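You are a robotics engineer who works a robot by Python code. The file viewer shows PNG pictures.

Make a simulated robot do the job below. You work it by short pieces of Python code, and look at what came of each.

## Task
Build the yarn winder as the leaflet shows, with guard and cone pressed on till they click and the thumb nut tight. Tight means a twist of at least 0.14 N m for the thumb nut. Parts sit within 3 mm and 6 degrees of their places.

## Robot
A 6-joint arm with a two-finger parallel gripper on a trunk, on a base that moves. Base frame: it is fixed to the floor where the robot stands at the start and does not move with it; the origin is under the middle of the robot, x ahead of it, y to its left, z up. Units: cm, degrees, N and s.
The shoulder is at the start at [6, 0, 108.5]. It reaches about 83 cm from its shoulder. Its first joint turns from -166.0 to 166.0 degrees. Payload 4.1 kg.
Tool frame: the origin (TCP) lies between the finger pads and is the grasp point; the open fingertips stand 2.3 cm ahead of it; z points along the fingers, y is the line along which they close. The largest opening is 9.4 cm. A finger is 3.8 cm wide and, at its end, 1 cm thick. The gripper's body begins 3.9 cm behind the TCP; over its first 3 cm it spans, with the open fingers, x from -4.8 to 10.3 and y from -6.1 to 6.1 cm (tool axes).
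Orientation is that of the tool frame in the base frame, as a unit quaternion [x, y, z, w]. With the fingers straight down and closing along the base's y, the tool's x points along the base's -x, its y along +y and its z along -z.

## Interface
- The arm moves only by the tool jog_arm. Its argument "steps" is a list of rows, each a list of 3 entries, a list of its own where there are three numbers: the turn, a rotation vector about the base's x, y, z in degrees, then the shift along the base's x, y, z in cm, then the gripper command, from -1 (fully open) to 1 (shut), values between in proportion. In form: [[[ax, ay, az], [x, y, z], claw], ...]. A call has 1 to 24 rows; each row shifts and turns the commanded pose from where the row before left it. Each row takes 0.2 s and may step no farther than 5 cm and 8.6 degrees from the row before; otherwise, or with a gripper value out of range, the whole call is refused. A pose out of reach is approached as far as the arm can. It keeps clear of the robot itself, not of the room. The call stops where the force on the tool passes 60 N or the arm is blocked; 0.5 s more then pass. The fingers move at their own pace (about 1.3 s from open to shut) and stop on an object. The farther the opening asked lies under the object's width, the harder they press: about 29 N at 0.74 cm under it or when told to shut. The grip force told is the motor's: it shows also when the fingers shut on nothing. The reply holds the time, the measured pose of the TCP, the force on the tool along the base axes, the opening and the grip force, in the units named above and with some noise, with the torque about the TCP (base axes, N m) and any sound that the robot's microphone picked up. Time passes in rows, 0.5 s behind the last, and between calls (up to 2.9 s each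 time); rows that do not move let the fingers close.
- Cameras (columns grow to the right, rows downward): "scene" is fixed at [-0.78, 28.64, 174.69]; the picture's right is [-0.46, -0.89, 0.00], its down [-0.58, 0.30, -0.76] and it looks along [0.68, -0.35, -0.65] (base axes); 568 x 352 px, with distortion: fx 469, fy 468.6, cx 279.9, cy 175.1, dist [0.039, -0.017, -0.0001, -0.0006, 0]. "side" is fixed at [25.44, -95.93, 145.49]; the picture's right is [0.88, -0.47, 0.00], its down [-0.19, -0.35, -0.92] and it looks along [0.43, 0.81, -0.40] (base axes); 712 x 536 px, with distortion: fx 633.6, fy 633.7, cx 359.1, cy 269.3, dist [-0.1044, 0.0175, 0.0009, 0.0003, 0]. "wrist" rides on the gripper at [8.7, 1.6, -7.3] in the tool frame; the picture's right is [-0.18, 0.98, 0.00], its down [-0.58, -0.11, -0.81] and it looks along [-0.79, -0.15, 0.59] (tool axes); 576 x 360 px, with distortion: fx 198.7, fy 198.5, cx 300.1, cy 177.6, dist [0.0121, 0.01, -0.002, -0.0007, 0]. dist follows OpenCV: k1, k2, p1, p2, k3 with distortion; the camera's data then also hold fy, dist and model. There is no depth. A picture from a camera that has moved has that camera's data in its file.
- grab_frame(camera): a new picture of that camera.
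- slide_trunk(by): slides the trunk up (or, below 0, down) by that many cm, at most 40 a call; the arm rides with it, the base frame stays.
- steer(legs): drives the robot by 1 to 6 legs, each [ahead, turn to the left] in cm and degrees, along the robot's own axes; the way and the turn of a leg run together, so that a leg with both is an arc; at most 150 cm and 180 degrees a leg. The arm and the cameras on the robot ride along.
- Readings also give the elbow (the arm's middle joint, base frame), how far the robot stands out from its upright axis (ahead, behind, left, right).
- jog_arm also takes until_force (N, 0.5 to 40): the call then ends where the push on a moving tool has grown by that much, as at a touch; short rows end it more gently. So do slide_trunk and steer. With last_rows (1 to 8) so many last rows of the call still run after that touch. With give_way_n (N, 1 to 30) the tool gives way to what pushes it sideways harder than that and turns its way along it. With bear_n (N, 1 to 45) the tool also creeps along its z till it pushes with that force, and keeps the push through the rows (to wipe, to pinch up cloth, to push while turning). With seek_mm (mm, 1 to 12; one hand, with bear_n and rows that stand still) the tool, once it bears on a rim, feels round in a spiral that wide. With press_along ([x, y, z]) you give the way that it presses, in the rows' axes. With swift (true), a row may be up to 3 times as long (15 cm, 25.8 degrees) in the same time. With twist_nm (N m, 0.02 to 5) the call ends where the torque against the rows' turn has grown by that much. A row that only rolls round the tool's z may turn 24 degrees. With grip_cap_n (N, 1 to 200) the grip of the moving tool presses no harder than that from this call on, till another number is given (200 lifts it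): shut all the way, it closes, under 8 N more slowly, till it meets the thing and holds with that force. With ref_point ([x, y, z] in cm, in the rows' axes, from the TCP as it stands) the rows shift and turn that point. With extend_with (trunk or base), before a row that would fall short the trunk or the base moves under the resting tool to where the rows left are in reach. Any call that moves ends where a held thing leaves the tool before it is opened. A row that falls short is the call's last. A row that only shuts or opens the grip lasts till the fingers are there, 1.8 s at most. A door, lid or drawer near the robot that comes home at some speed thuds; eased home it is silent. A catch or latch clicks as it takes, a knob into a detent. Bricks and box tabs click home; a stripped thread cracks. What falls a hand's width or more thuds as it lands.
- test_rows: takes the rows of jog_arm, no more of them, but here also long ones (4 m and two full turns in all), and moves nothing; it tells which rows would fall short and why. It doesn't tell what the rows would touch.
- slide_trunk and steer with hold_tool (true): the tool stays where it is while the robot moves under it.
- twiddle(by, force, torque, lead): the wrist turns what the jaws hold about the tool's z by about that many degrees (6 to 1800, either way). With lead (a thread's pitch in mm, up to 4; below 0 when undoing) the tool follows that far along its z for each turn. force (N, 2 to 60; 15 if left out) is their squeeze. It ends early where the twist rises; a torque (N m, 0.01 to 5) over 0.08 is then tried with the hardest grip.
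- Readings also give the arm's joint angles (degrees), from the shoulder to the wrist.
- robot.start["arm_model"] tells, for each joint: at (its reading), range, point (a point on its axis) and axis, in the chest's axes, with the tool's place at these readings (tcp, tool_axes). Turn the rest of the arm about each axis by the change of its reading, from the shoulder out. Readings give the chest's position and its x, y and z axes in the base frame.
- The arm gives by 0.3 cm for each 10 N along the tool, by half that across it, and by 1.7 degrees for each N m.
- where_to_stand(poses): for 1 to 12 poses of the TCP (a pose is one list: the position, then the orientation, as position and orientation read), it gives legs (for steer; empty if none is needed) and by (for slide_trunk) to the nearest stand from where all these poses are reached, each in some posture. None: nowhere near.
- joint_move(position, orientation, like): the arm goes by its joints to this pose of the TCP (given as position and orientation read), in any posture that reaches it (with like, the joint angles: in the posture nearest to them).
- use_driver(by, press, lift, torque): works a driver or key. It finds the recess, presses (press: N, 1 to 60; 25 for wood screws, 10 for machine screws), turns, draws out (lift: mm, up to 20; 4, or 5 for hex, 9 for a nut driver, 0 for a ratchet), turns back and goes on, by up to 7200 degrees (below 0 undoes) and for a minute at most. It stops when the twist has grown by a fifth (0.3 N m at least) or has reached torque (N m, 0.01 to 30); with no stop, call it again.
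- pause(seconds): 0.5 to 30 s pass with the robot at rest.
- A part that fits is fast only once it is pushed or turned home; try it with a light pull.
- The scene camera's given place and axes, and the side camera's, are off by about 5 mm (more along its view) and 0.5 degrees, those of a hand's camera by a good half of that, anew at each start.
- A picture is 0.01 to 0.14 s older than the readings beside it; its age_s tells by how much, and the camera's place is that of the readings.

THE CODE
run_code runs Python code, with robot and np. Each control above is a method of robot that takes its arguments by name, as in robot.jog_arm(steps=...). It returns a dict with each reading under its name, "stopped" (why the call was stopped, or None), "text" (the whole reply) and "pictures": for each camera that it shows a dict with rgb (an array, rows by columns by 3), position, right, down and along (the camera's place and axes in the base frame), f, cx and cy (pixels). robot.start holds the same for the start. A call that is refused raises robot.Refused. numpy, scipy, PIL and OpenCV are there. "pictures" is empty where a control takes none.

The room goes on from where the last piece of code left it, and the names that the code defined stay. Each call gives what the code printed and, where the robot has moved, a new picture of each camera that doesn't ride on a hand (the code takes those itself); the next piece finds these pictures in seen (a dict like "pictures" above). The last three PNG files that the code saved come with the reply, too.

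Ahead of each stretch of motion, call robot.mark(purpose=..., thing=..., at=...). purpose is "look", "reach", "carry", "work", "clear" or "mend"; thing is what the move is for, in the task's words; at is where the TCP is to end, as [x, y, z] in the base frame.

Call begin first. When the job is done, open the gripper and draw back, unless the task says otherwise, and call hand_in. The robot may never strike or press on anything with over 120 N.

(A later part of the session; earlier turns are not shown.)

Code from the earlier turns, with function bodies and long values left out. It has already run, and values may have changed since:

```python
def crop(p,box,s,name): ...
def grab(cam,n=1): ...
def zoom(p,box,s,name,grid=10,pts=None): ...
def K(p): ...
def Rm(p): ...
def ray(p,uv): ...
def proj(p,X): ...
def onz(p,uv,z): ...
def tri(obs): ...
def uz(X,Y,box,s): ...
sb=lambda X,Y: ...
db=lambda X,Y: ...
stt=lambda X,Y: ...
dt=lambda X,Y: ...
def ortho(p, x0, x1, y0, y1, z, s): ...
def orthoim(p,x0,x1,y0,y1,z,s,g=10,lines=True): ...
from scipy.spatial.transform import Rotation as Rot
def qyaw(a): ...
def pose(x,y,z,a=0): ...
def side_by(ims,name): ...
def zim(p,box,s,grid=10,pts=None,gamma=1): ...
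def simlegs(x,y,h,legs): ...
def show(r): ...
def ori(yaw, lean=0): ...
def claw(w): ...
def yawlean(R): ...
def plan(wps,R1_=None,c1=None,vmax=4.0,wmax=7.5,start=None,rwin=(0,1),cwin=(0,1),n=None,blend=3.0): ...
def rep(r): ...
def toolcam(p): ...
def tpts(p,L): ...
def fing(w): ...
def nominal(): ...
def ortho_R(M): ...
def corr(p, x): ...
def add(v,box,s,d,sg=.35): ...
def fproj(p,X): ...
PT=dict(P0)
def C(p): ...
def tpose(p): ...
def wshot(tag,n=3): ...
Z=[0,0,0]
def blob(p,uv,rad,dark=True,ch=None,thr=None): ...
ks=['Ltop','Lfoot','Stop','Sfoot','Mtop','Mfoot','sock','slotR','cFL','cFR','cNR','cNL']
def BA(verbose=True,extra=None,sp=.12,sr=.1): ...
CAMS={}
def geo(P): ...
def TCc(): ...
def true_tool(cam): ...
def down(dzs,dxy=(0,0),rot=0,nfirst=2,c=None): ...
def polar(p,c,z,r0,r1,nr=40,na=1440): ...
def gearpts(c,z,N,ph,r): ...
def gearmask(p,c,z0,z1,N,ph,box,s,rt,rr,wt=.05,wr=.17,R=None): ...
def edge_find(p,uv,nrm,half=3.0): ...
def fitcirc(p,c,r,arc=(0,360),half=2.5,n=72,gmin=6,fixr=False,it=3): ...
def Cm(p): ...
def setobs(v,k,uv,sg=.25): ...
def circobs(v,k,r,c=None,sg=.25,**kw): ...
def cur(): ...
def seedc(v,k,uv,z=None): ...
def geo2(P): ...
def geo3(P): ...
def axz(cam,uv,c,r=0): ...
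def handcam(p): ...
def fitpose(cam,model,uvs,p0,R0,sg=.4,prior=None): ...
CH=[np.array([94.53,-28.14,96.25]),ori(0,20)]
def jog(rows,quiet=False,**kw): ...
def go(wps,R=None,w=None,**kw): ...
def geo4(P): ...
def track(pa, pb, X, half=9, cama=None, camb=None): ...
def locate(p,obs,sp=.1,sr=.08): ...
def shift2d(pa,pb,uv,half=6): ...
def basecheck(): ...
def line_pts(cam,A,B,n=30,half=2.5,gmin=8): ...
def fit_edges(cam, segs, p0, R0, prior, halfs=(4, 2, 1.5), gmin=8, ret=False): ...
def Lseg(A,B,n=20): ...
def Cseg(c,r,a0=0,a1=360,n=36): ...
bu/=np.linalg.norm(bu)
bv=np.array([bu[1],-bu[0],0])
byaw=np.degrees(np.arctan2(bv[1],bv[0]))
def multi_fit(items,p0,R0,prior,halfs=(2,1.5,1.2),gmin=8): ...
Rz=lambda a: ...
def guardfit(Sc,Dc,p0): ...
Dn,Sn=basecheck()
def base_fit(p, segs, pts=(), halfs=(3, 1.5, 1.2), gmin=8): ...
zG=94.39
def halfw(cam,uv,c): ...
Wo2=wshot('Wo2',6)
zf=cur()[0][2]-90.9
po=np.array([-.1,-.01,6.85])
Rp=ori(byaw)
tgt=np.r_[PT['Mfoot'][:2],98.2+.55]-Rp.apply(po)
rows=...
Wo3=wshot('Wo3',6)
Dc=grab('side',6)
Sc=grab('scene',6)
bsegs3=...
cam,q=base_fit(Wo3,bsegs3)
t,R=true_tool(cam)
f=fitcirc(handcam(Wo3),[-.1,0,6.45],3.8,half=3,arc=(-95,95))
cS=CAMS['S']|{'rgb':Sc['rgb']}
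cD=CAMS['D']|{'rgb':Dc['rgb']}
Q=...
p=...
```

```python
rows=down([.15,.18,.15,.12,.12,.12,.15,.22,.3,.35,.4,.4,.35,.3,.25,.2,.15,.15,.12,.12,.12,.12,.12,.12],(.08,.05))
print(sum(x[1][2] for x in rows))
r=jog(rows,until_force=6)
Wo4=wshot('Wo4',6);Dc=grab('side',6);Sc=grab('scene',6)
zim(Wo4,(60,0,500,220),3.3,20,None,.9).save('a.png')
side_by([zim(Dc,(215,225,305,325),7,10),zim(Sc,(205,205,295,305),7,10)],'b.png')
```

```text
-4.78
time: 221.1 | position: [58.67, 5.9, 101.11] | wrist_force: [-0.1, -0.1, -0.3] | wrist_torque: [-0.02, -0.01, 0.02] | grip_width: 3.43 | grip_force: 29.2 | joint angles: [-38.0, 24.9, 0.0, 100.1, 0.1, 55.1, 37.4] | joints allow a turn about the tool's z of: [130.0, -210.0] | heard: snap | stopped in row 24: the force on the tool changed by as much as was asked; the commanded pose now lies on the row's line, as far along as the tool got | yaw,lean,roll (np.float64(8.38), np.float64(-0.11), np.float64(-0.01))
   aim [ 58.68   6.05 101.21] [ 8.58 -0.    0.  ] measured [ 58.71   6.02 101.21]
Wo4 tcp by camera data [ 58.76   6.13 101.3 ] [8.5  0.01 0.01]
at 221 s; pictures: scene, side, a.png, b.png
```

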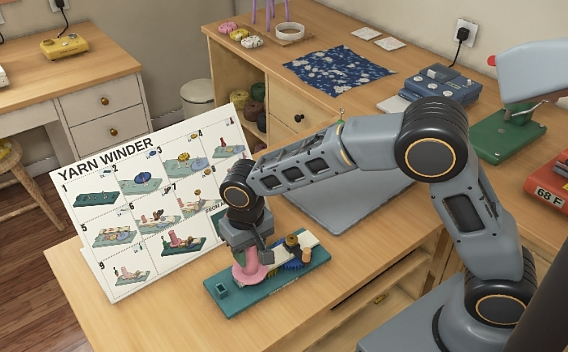

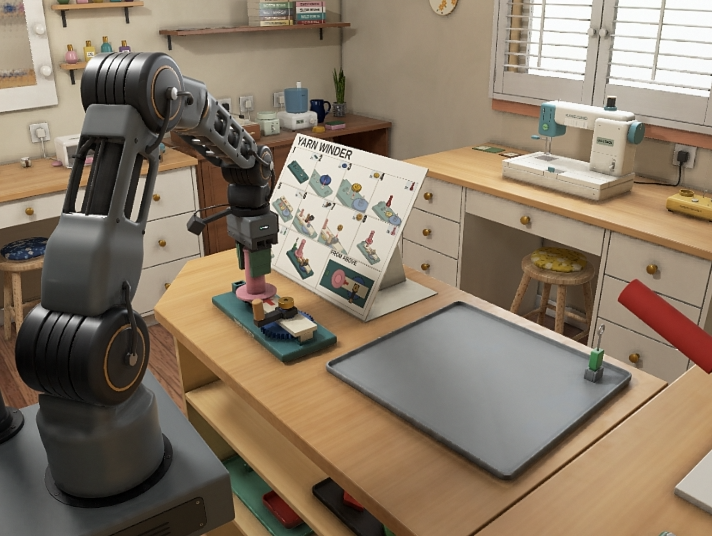

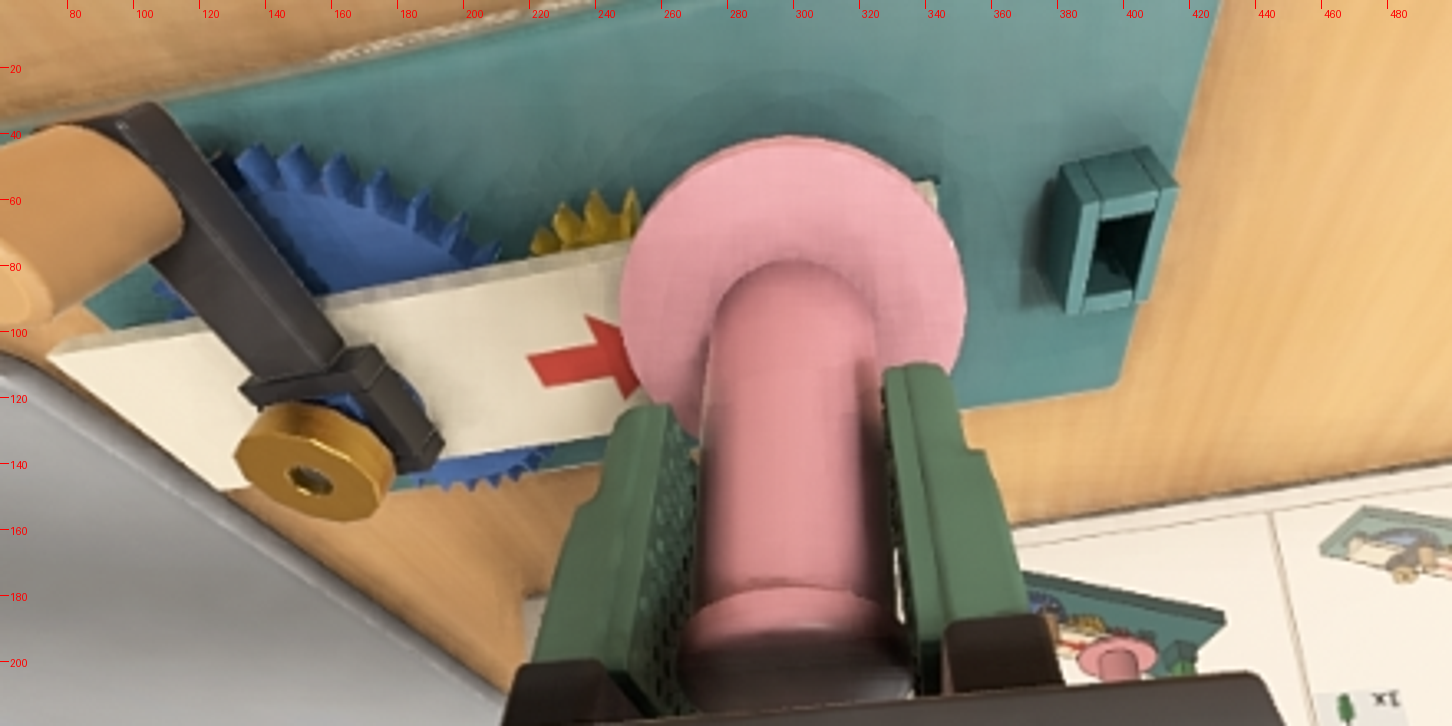

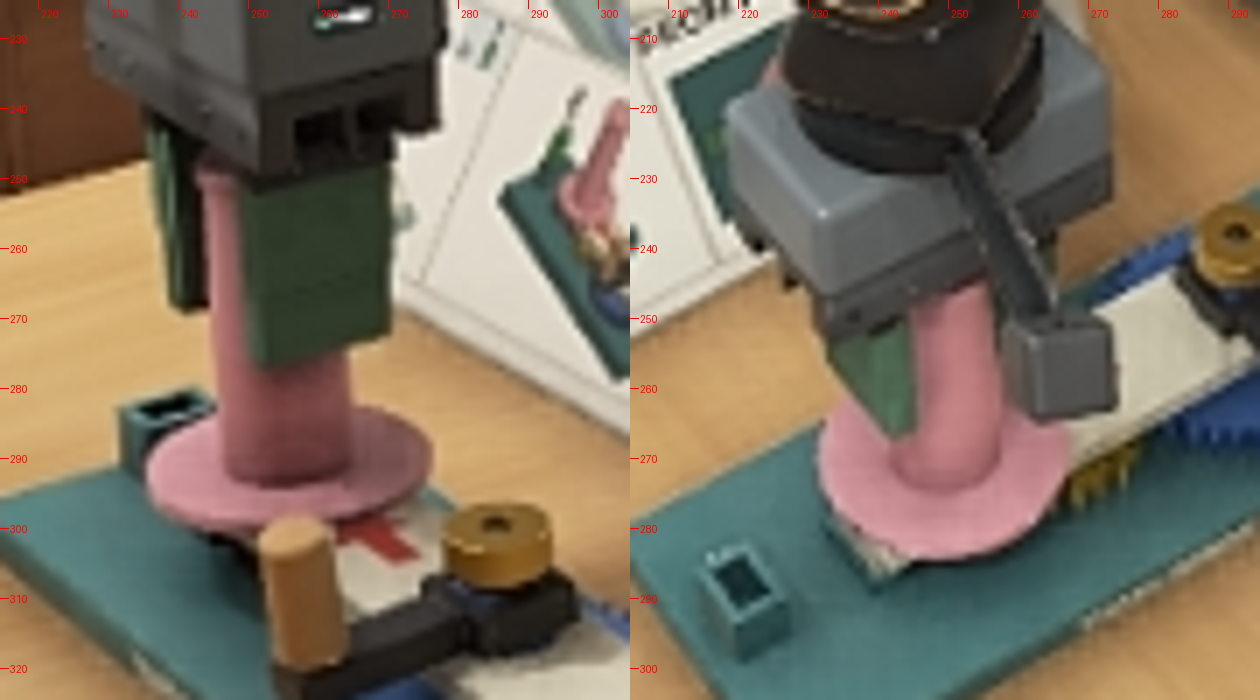

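```python
robot.mark(purpose='work',thing='cone',at=[58.7,6.03,101.2])
r=jog(down([.12,.12,.12,.1,.1,.1,.08,.08]),until_force=14)
z0=cur()[0][2]
r=jog(down([-.08]*14),until_force=3)
print('rise',cur()[0][2]-z0)
Wo5=wshot('Wo5',4);Dc=grab('side',6);Sc=grab('scene',6)
side_by([zim(Dc,(215,225,305,325),7,10),zim(Sc,(205,205,295,305),7,10)],'b.png')
```

```text
time: 223.1 | position: [58.7, 5.95, 101.11] | wrist_force: [0.3, -2.3, 0.7] | wrist_torque: [-0.13, 0.01, 0.05] | grip_width: 3.43 | grip_force: 29.0 | joint angles: [-38.1, 25.1, 0.0, 99.8, -0.1, 55.3, 37.5] | joints allow a turn about the tool's z of: [130.0, -210.0] | stopped in row 8: the force on the tool changed by as much as was asked; the commanded pose now lies on the row's line, as far along as the tool got | yaw,lean,roll (np.float64(8.38), np.float64(-0.13), np.float64(0.22))
   aim [ 58.68   6.05 101.15] [ 8.58 -0.    0.  ] measured [ 58.67   6.08 101.15]
time: 225.6 | position: [58.61, 6.06, 101.64] | wrist_force: [0.8, -1.1, -0.6] | wrist_torque: [-0.12, -0.09, 0.02] | grip_width: 3.43 | grip_force: 28.6 | joint angles: [-38.2, 24.4, 0.0, 99.8, -0.2, 55.8, 37.7] | joints allow a turn about the tool's z of: [130.0, -210.0] | heard: pop | stopped in row 10: the force on the tool changed by as much as was asked; the commanded pose now lies on the row's line, as far along as the tool got | yaw,lean,roll (np.float64(8.38), np.float64(-0.13), np.float64(0.22))
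   aim [ 58.68   6.05 101.71] [ 8.58 -0.    0.  ] measured [ 58.6    6.1  101.71]
rise 0.5540784909523211
Wo5 tcp by camera data [ 58.59   6.13 101.77] [8.48 0.12 0.09]
at 226 s; pictures: scene, side, b.png
```

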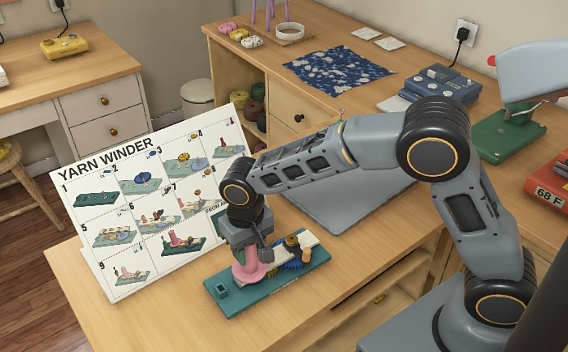

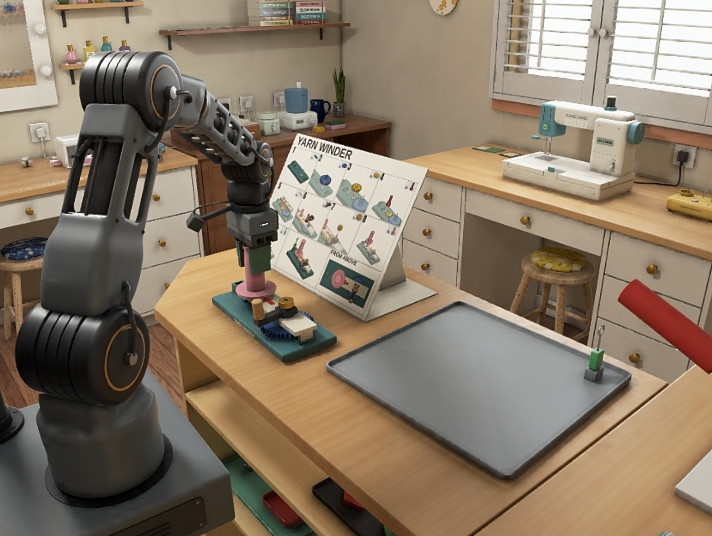

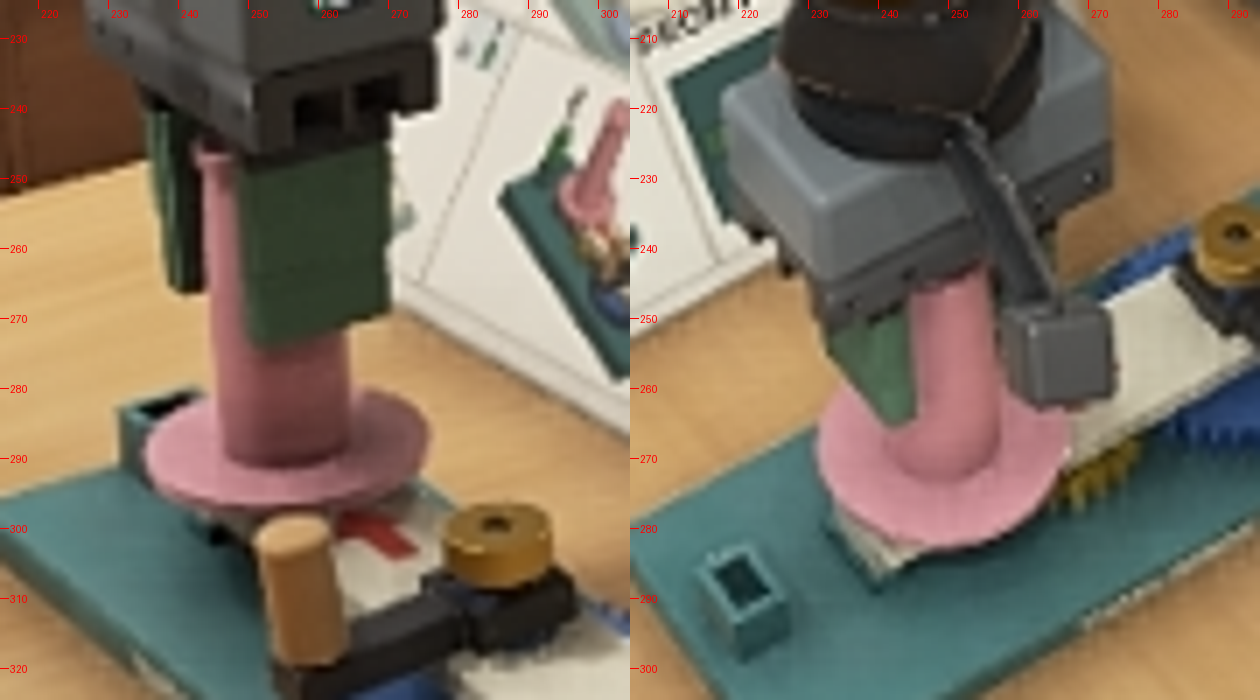

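```python
cam4,q=base_fit(Wo4,bsegs3[:2]+bsegs3[3:5]+bsegs3[6:]);cam5,q=base_fit(Wo5,bsegs3[:2]+bsegs3[3:5]+bsegs3[6:])
print(true_tool(cam4)[0],true_tool(cam5)[0])
side_by([zim(Wo4,(200,25,420,140),3.5,20,None,.8),zim(Wo5,(200,25,420,140),3.5,20,None,.8)],'a.png')
Dc=grab('side',12);Sc=grab('scene',12)
side_by([zim(Dn,(228,275,325,350),7.5,10,None,.8),zim(Dc,(228,275,325,350),7.5,10,None,.8)],'b.png')
side_by([zim(Sn,(222,225,325,298),7,10,None,.8),zim(Sc,(222,225,325,298),7,10,None,.8)],'c.png')
```

```text
shift [-0.04  0.03 -0.1 ] rot [-0.02 -0.02 -0.01] n 58 med px 0.19 []
shift [-0.04  0.04  0.01] rot [ 0.01 -0.01 -0.07] n 62 med px 0.20 []
[ 58.67   6.04 101.11] [ 58.56   6.13 101.71]
at 226 s; pictures: a.png, b.png, c.png
```

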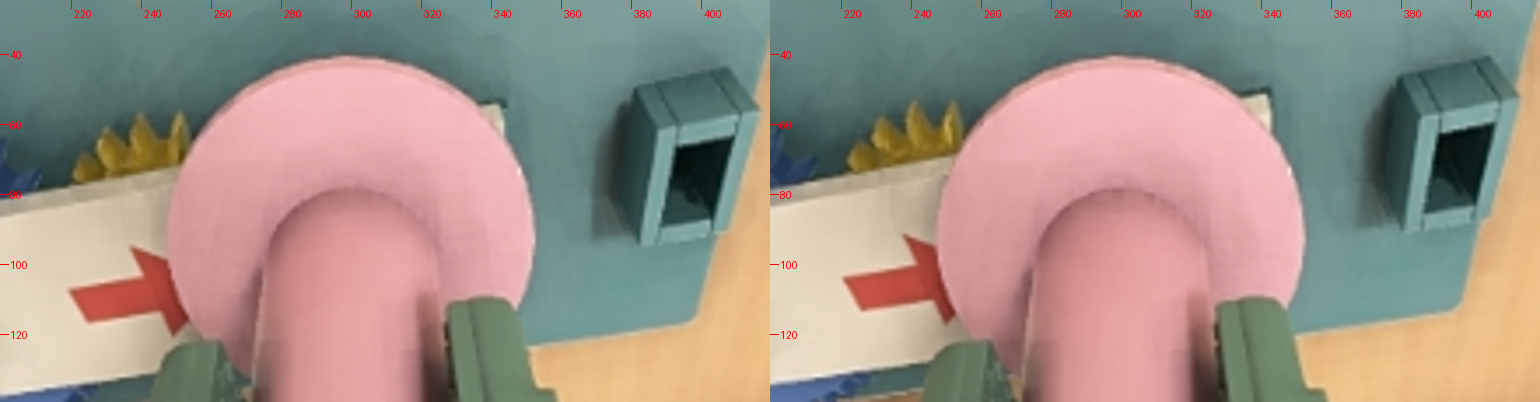

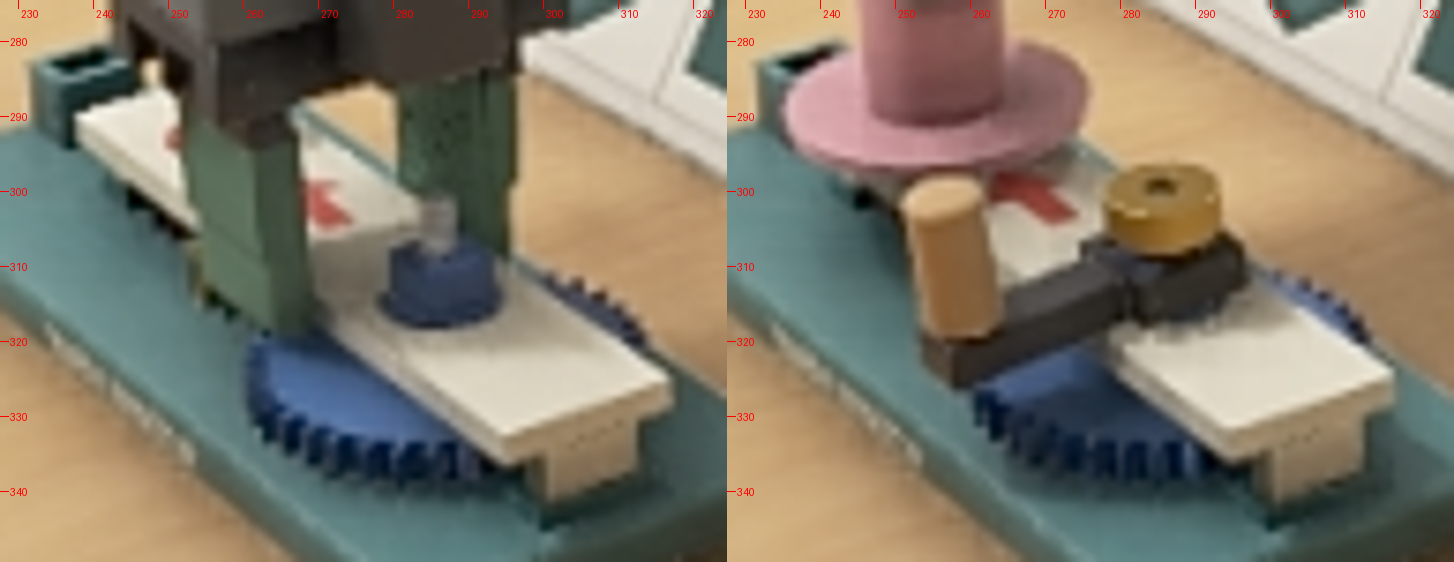

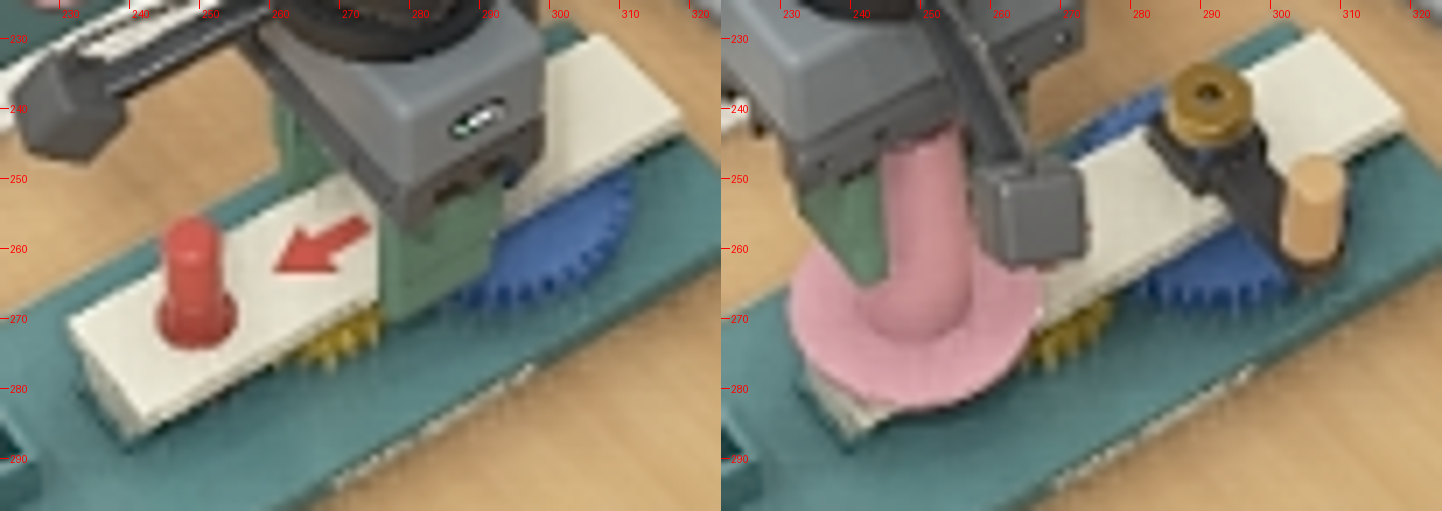

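```python
Lf=np.r_[PT['Lfoot'][:2],0]
def BW(a,b,z): return Lf+a*bu-b*bv+[0,0,z]
obs=[]
for nm,X,h in(('sock',BW(18,0,93.85),12),('corner',BW(19.7,-5.4,91.75),8),('nut',BW(0,0,97.22),12),('ring',BW(1.4,1.4,95.55),7),('blue',BW(2.5,3.9,93.05),9),('yel',BW(6.3,2.6,92.6),6),('text',BW(3,5.4,91.5),10)):
    uv,c=track(Wo4,Wo5,X,h,cam4,cam5);print(nm,uv-fproj(cam5,X)[0],round(c,3));
    if c<.15: obs.append((X,uv,.2))
cam5b=locate(Wo5,obs,.2,.2)
for nm,X,h in(('arrow tail',BW(4.1,0,zG),7),('arrow',BW(5.6,0,zG),6),('L end near',BW(-6.3,2.2,zG),7),('L end far',BW(-6.3,-2.2,zG),6),('M corner',BW(14.35,2.2,zG),2)):
    uv,c=track(Wo4,Wo5,X,h,cam4,cam5b);d=uv-fproj(cam5b,X)[0];j=(fproj(cam5b,X+[0,0,.1])[0]-fproj(cam5b,X)[0])/.1
    print(nm,d,round(c,3),'rise %.2f'%(d@j/(j@j)))
print('side, L end',shift2d(Dn,Dc,(296,333),5),shift2d(Dn,Dc,(316,325),5),'arrow',shift2d(Dn,Dc,(272,303),3))
print('scene, L end',shift2d(Sn,Sc,(317,241),4),'M corner',shift2d(Sn,Sc,(241,285),2))
side_by([zim(Wo4,(320,42,360,75),18,5,None,.8),zim(Wo5,(320,42,360,75),18,5,None,.8)],'a.png')
side_by([zim(Sn,(228,272,256,294),24,5,None,.8),zim(Sc,(228,272,256,294),24,5,None,.8)],'b.png')
```

```text
sock [ 1.72 -1.11] 0.017
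corner [ 1.42 -0.74] 0.004
nut [ 0.21 -0.32] 0.065
ring [-0.9   0.27] 0.122
blue [-0.09 -1.28] 0.088
yel [ 0.69 -0.4 ] 0.048
text [ 0.75 -2.1 ] 0.077
located, shift [ 0.05 -0.09 -0.05] rot [-0.03  0.09  0.01] res [[0.21, 0.05], [-0.1, 0.13], [-0.16, 0.06], [1.01, -0.83], [0.14, 0.14], [-0.1, -0.64], [-0.78, 0.55]]
arrow tail [-0.46  0.73] 0.009 rise 0.10
arrow [-1.93  1.08] 0.012 rise 0.20
L end near [-0.37  1.03] 0.014 rise 0.08
L end far [-0.51  0.66] 0.014 rise 0.09
M corner [0.09 1.41] 0.047 rise 0.19
side, L end (array([-0.06, -0.63]), np.float64(0.006225490555380363)) (array([-0.31, -0.76]), np.float64(0.11983013326919076)) arrow (array([1., 0.]), np.float64(0.8937713528852683))
scene, L end (array([-0.08, -0.28]), np.float64(0.006212773694439109)) M corner (array([-0.7 ,  0.83]), np.float64(0.06973031237531001))
at 226 s; pictures: a.png, b.png
```

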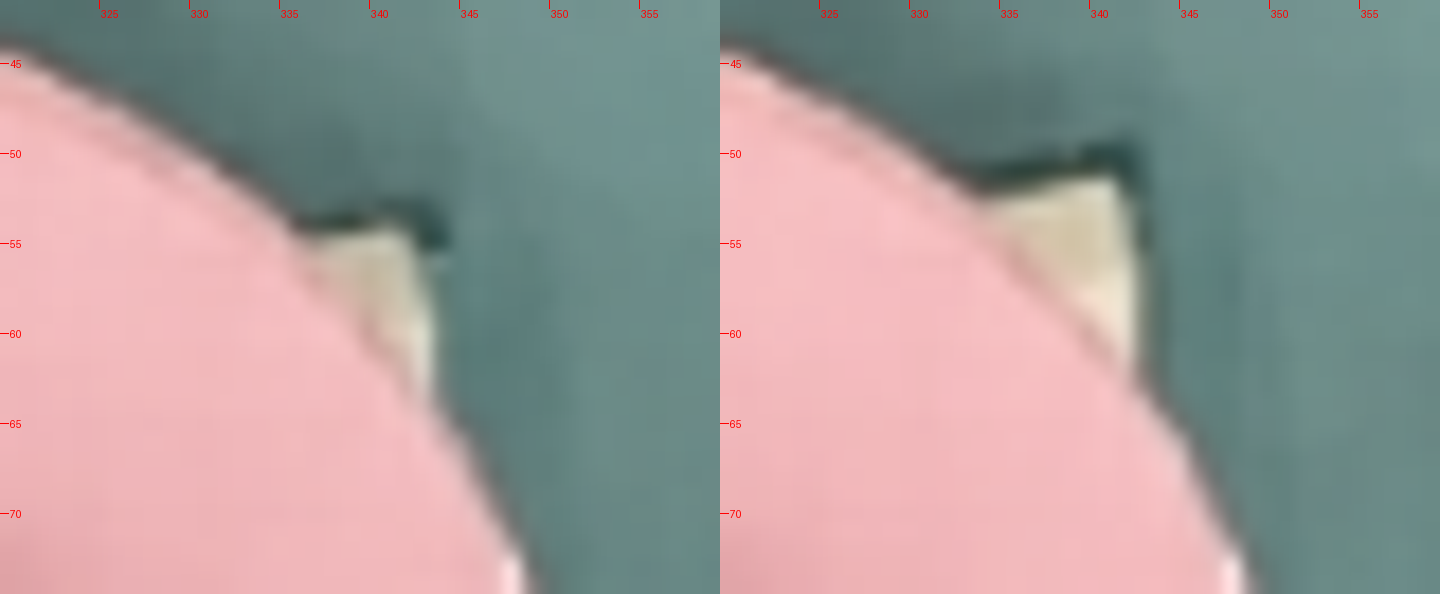

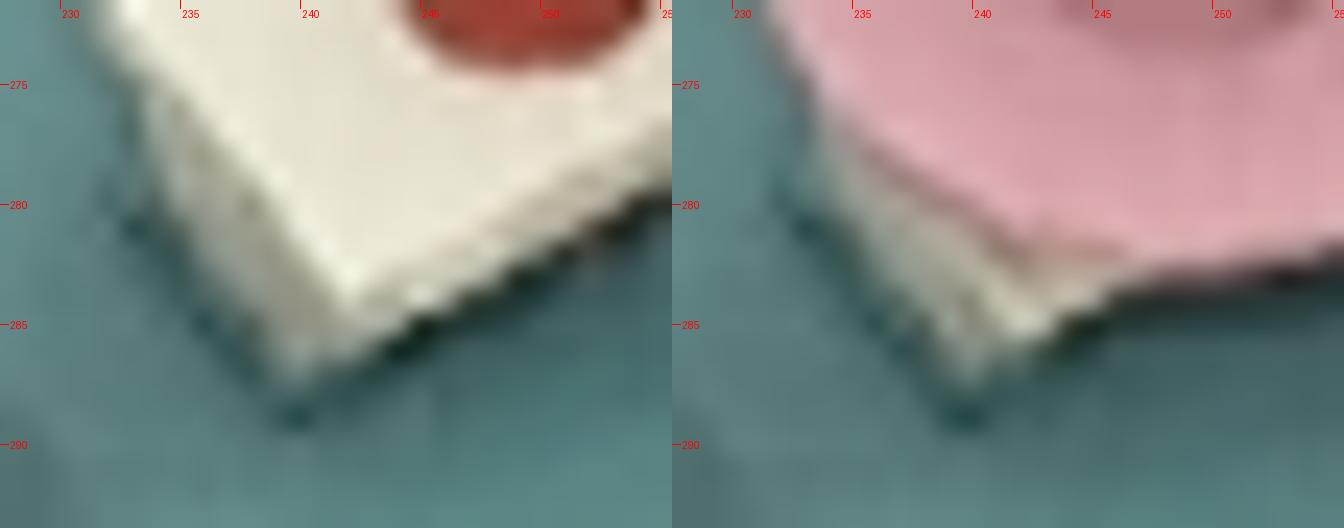

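```python
robot.mark(purpose='mend',thing='cone',at=[58.7,6.02,101.15])
r=jog(down([.06,.1,.1,.1,.1,.1,.1,.1,.1,.08,.08,.08,.08],(.02,-.05)),until_force=10)
Wo6=wshot('Wo6',6);Dc=grab('side',12);Sc=grab('scene',12)
def guard_rise(Wx):
    camx=Cm(Wx);obs=[]
    for it in range(2):
        obs=[]
        for nm,X,h in(('sock',BW(18,0,93.85),12),('corner',BW(19.7,-5.4,91.75),8),('nut',BW(0,0,97.22),12),('blue',BW(2.5,3.9,93.05),9),('yel',BW(6.3,2.6,92.6),6),('text',BW(3,5.4,91.5),10)):
            uv,c=track(Wo4,Wx,X,h,cam4,camx)
            if c<.15: obs.append((X,uv,.2))
        camx=locate(Wx,obs,.2,.2)
    for nm,X,h in(('arrow tail',BW(4.1,0,zG),7),('L end near',BW(-6.3,2.2,zG),7),('L end far',BW(-6.3,-2.2,zG),6),('M corner',BW(14.35,2.2,zG),2)):
        uv,c=track(Wo4,Wx,X,h,cam4,camx);d=uv-fproj(camx,X)[0];j=(fproj(camx,X+[0,0,.1])[0]-fproj(camx,X)[0])/.1
        print(nm,d,round(c,3),'rise %.2f'%(d@j/(j@j)))
    print(true_tool(camx)[0])
guard_rise(Wo6)
print('side, L end',shift2d(Dn,Dc,(296,333),5),'scene, L end',shift2d(Sn,Sc,(317,241),4))
side_by([zim(Wo4,(320,42,360,75),18,5,None,.8),zim(Wo6,(320,42,360,75),18,5,None,.8)],'a.png')
```

```text
time: 228.6 | position: [58.78, 5.99, 101.21] | wrist_force: [0.5, 0.8, 0.4] | wrist_torque: [-0.02, 0.0, -0.02] | grip_width: 3.43 | grip_force: 29.1 | joint angles: [-38.0, 24.9, 0.0, 100.1, 0.1, 55.1, 37.4] | joints allow a turn about the tool's z of: [130.0, -210.0] | stopped in row 13: the force on the tool changed by as much as was asked; the commanded pose now lies on the row's line, as far along as the tool got | yaw,lean,roll (np.float64(8.38), np.float64(-0.11), np.float64(-0.01))
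   aim [ 58.7    6.   101.26] [ 8.58 -0.    0.  ] measured [ 58.74   6.05 101.26]
Wo6 tcp by camera data [ 58.7    6.11 101.31] [ 8.5   0.06 -0.06]
located, shift [-0.05 -0.02 -0.13] rot [ 0.1  -0.01 -0.06] res [[0.03, -0.0], [-0.05, 0.09], [0.09, -0.03], [0.05, -0.07], [0.08, -0.14], [-0.23, 0.16]]
located, shift [-0.06 -0.02 -0.14] rot [ 0.07 -0.02 -0.05] res [[0.01, -0.0], [-0.03, 0.05], [0.07, 0.04], [-0.03, -0.03], [0.01, -0.12], [-0.02, 0.06]]
arrow tail [-0.38  0.71] 0.004 rise 0.10
L end near [0.04 1.08] 0.128 rise 0.06
L end far [-0.79  0.61] 0.028 rise 0.10
M corner [-0.22 -0.02] 0.015 rise -0.01
[ 58.68   6.03 101.11]
side, L end (array([-0.09, -0.63]), np.float64(0.005758618608382459)) scene, L end (array([-0.06, -0.28]), np.float64(0.006019849008947514))
at 229 s; pictures: scene, side, a.png
```

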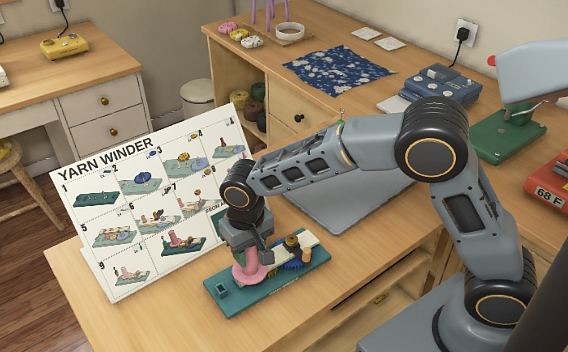

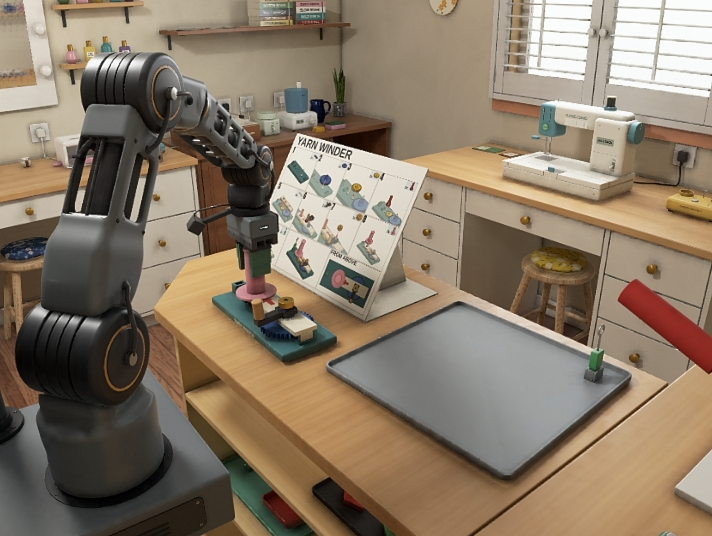

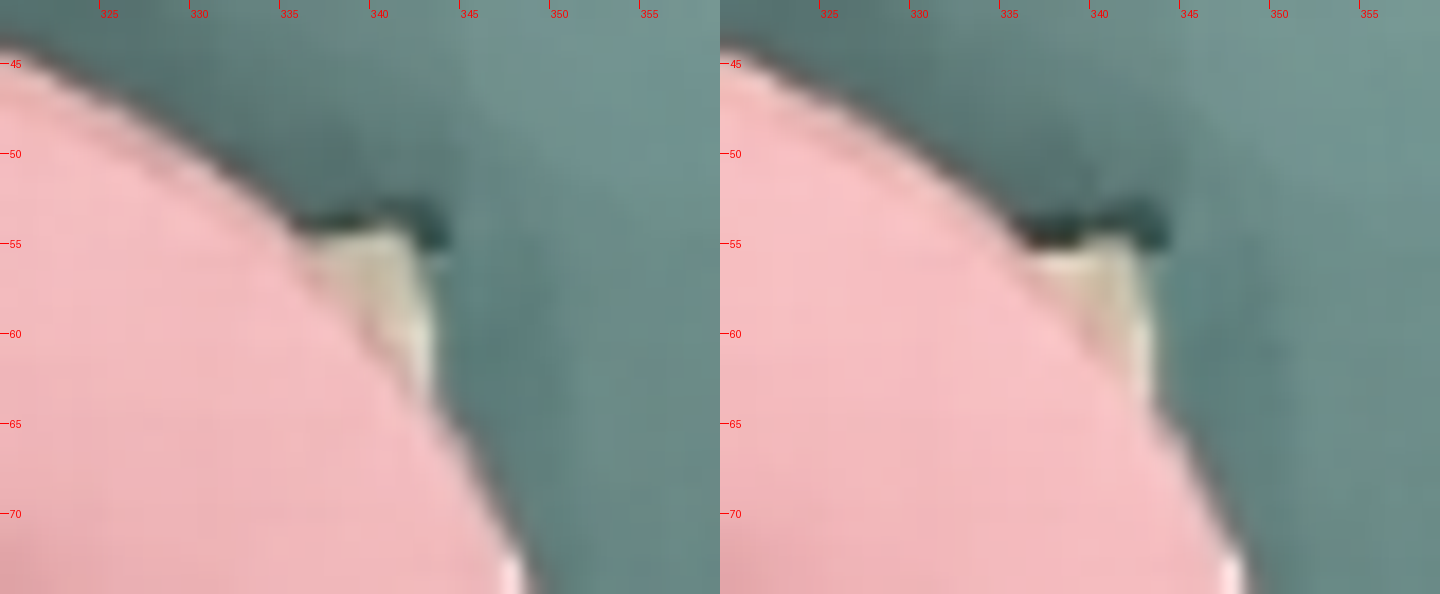

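```python
robot.mark(purpose='clear',thing='cone',at=[58.7,6.0,107])
r=jog([[Z,Z,claw(5.0)]],quiet=True)
gp=BW(3.6,0,95.85)
robot.mark(purpose='mend',thing='guard',at=[float(v) for v in gp])
p=CH[0]
rows=go([[p[0],p[1],108],[gp[0],gp[1],108],[gp[0],gp[1],99.8]],ori(byaw+90),5.8,vmax=2.6,wmax=8.4,rwin=(.22,.85),cwin=(.3,.6),blend=2)+down([.5,.3,.15],c=claw(5.8))
print(len(rows))
pp,R=CH[0].copy(),CH[1];cone=np.array([[*PT['Mfoot'][:2],z] for z in(97,99,101,102,103,103.65)])
def clearance(pp,R,pts,w):
    L=R.inv().apply(pts-pp);out=[]
    boxes=[((-1.9,1.9),(w/2,w/2+1.6),(-3.9,2.3)),((-1.9,1.9),(-w/2-1.6,-w/2),(-3.9,2.3)),((-4.8,2.6),(-5.6,5.6),(-9.5,-3.9)),((2.6,10.3),(-.5,3.5),(-10,-5.3))]
    for b in boxes:
        lo=np.array([v[0] for v in b]);hi=np.array([v[1] for v in b]);d=np.maximum(np.maximum(lo-L,L-hi),0)
        out.append(np.min(np.hypot(np.maximum(np.hypot(d[:,0],d[:,1])-1.8,0),d[:,2])))
    return np.array(out)
for a,s,c in rows:
    pp=pp+s;R=Rot.from_rotvec(a,degrees=True)*R;print(pp,round(yawlean(R)[0]),clearance(pp,R,cone,(1-c)*4.7))
```

```text
24
[ 58.7    6.   101.39] 9 [0.7  0.7  1.64 3.14]
[ 58.7    6.   101.76] 9 [0.7  0.7  2.01 3.51]
[ 58.7    6.   102.39] 9 [0.7  0.7  2.64 4.12]
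[ 58.7    6.   103.27] 9 [0.7  0.7  3.52 4.99]
[ 58.7   6.  104.4] 9 [0.7  0.7  4.65 6.11]
[ 58.7    6.   105.72] 12 [0.7  0.7  5.97 7.41]
[ 58.73   5.82 107.01] 20 [1.2  1.41 7.26 8.7 ]
[ 58.87   4.89 107.87] 28 [1.92 2.68 8.12 9.59]
[ 59.06   3.6  108.  ] 36 [2.05 3.67 8.25 9.84]
[ 59.26   2.29 108.  ] 44 [ 2.05  4.51  8.25 10.09]
[ 59.46   0.99 108.  ] 52 [ 2.05  5.3   8.25 10.55]
[ 59.65  -0.3  107.82] 60 [ 2.26  6.01  8.07 11.1 ]
[ 59.78  -1.15 106.88] 68 [ 2.68  6.17  7.13 11.05]
[ 59.8   -1.28 105.58] 76 [ 3.09  5.76  5.83 10.48]
[ 59.8   -1.28 104.26] 84 [3.52 5.29 4.54 9.88]
[ 59.8   -1.28 102.94] 92 [3.98 4.81 3.27 9.33]
[ 59.8   -1.28 101.81] 97 [4.3  4.48 2.2  8.87]
[ 59.8   -1.28 100.93] 99 [4.39 4.39 1.41 8.57]
[ 59.8   -1.28 100.3 ] 99 [4.39 4.39 0.95 8.4 ]
[59.8  -1.28 99.93] 99 [4.39 4.39 0.79 8.32]
[59.8  -1.28 99.8 ] 99 [4.39 4.39 0.77 8.3 ]
[59.8  -1.28 99.3 ] 99 [4.39 4.39 0.77 8.23]
[59.8  -1.28 99.  ] 99 [4.39 4.39 0.77 8.2 ]
[59.8  -1.28 98.85] 99 [4.39 4.39 0.77 8.19]
at 230 s; pictures: scene, side
```

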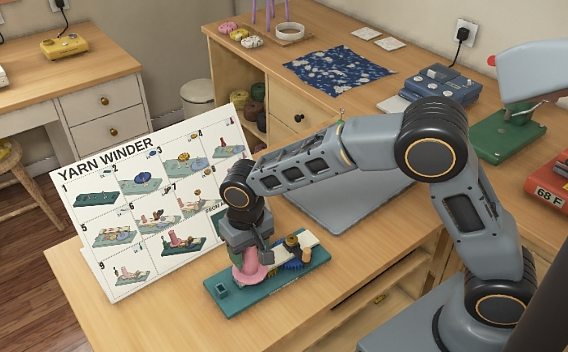

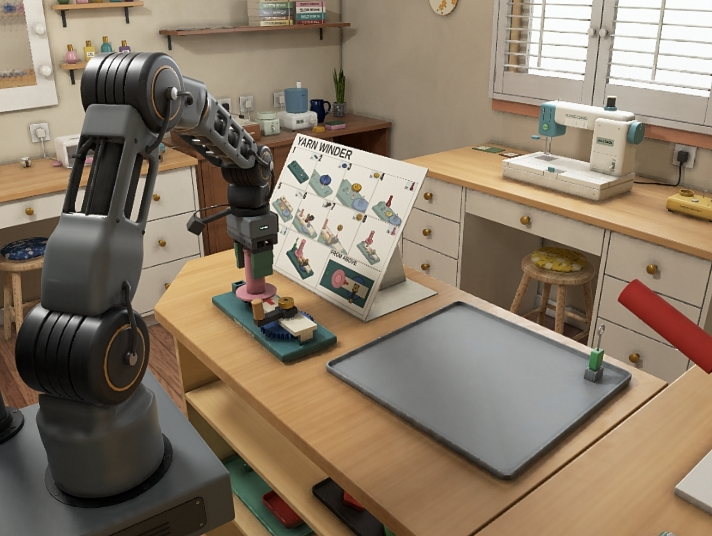

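```python
r=jog(rows)
Wm=wshot('Wm',6);Dc=grab('side',8);Sc=grab('scene',8)
zim(Wm,(100,0,500,240),3.6,20,proj(Cm(Wm),[BW(a,b,zG+.1) for a in(2,4,6,8) for b in(-2.2,2.2)]),.9).save('a.png')
side_by([zim(Dc,(215,225,325,345),6,10),zim(Sc,(205,185,325,305),6,10)],'b.png')
```

```text
time: 234.7 | position: [59.77, -1.21, 98.8] | wrist_force: [-0.8, 0.3, -0.4] | wrist_torque: [0.0, -0.02, 0.01] | grip_width: 5.83 | grip_force: 0.0 | joint angles: [-30.1, 21.0, 0.0, 110.9, -0.3, 48.2, -60.3] | joints allow a turn about the tool's z of: [230.0, -110.0] | yaw,lean,roll (np.float64(98.44), np.float64(-0.16), np.float64(-0.01))
   aim [59.8  -1.28 98.85] [98.58  0.   -0.  ] measured [59.79 -1.26 98.84]
Wm tcp by camera data [59.82 -1.3  98.88] [98.52 -0.13 -0.06]
at 235 s; pictures: scene, side, a.png, b.png
```

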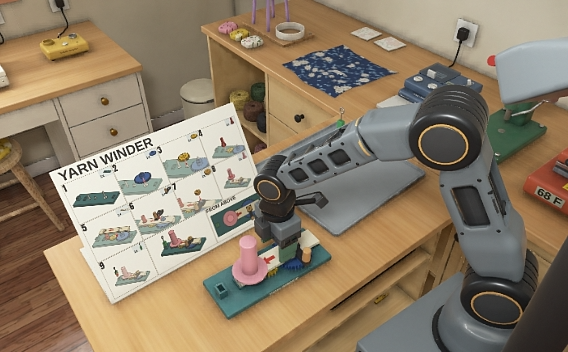

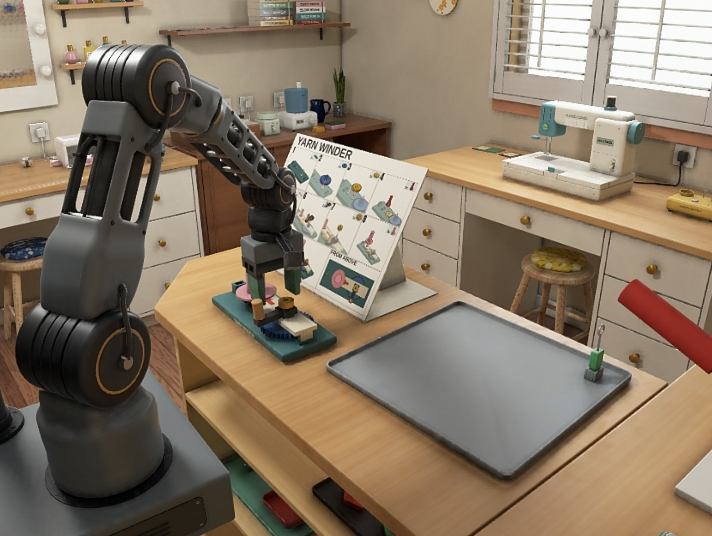

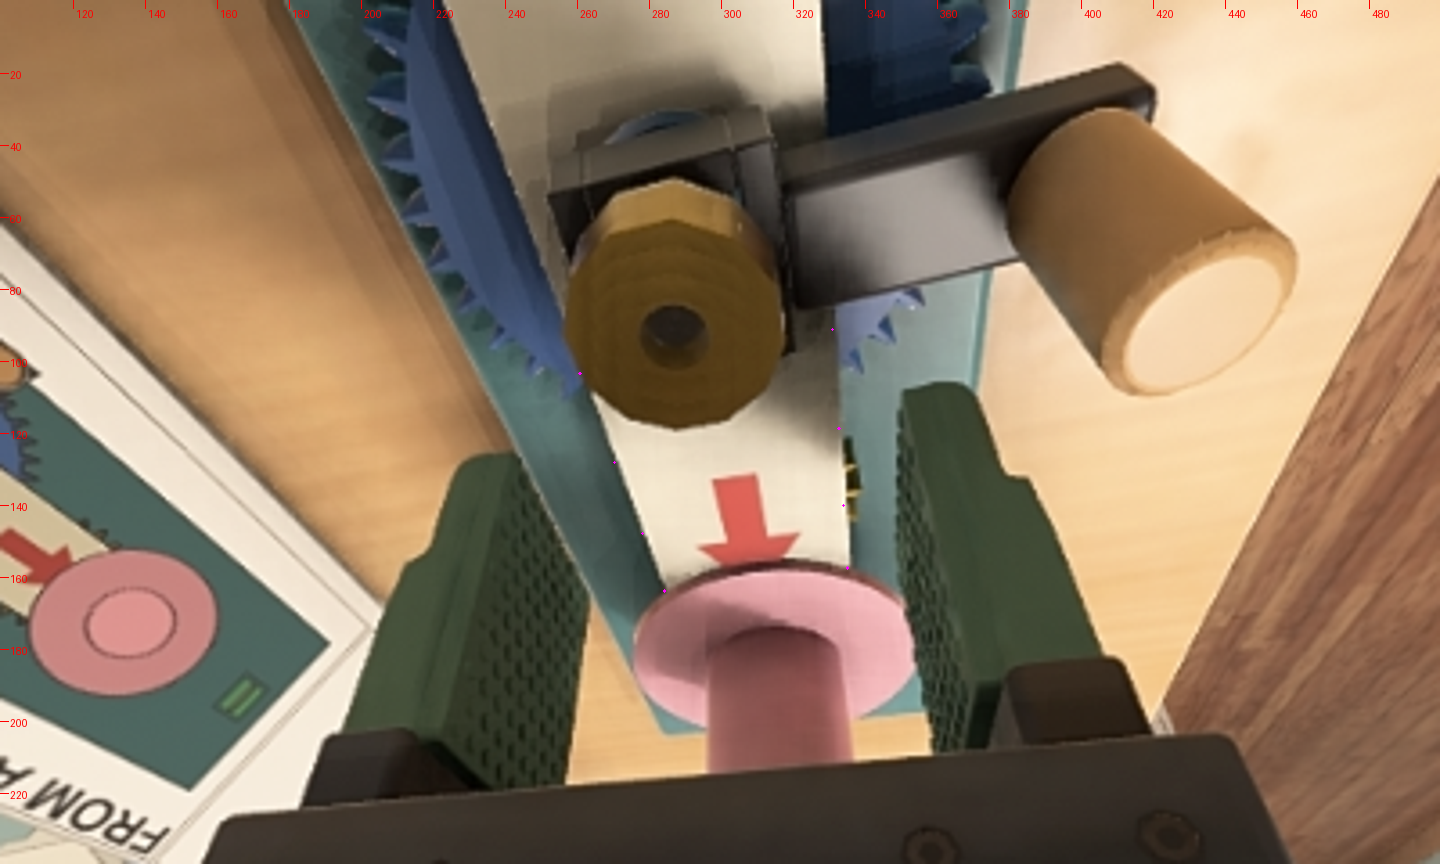

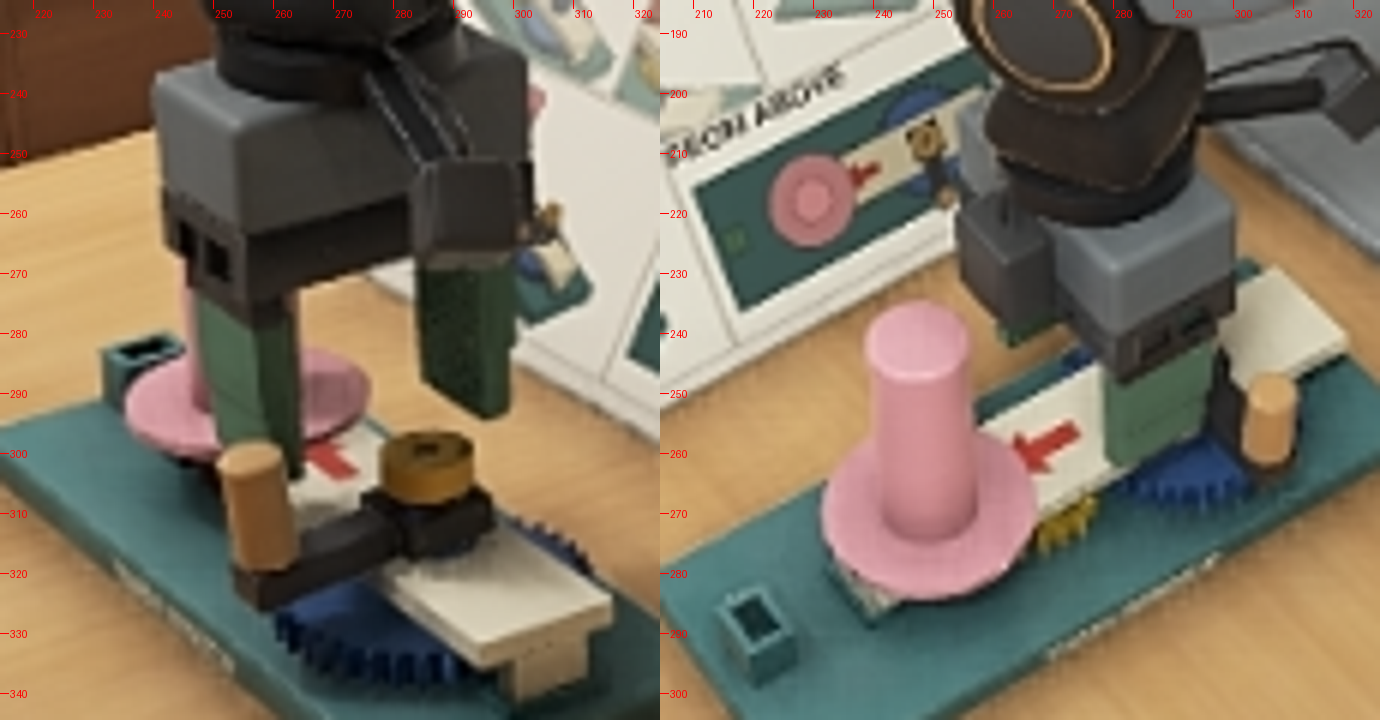

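```python
rows=down([.35,.55,.6,.55,.45,.28,.15,.07],(-.02,0),c=claw(5.4))
r=jog(rows+[[Z,Z,claw(5.4)],[Z,Z,1.0]],until_force=8)
if not r['stopped']:
    r=jog(down([.1,.1,.1,.1,.1,.1,.08,.08,.08,.08]),until_force=16)
Wm2=wshot('Wm2',6);Dc=grab('side',12);Sc=grab('scene',12)
print('side, L end',shift2d(Dn,Dc,(296,333),5),'scene, L end',shift2d(Sn,Sc,(317,241),4))
zim(Wm2,(100,0,500,240),3.6,20,None,.9).save('a.png')
```

```text
time: 237.6 | position: [59.67, -1.32, 95.87] | wrist_force: [-0.8, -0.3, -0.6] | mean force: [-0.28, -0.21, 0.61] | wrist_torque: [0.01, -0.01, 0.02] | grip_width: 4.32 | grip_force: 28.9 | joint angles: [-30.1, 24.4, 0.0, 112.0, -0.3, 43.7, -60.3] | joints allow a turn about the tool's z of: [230.0, -110.0] | yaw,lean,roll (np.float64(98.44), np.float64(-0.16), np.float64(-0.01))
   aim [59.78 -1.28 95.85] [98.58  0.   -0.  ] measured [59.72 -1.36 95.85]
time: 240.1 | position: [59.58, -1.31, 95.64] | wrist_force: [0.2, -1.6, 0.1] | wrist_torque: [0.03, 0.0, -0.01] | grip_width: 4.32 | grip_force: 28.2 | joint angles: [-30.1, 24.4, 0.0, 112.1, -0.3, 43.5, -60.3] | joints allow a turn about the tool's z of: [230.0, -110.0] | heard: snap | stopped in row 10: the force on the tool changed by as much as was asked; the commanded pose now lies on the row's line, as far along as the tool got | yaw,lean,roll (np.float64(98.44), np.float64(-0.09), np.float64(0.07))
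   aim [59.78 -1.28 95.66] [98.58  0.   -0.  ] measured [59.63 -1.39 95.66]
Wm2 tcp by camera data [59.68 -1.47 95.67] [98.52 -0.13 -0.02]
side, L end (array([-0.34,  0.04]), np.float64(0.0033293914566151278)) scene, L end (array([0.05, 0.18]), np.float64(0.0038698018601773477))
at 240 s; pictures: scene, side, a.png
```

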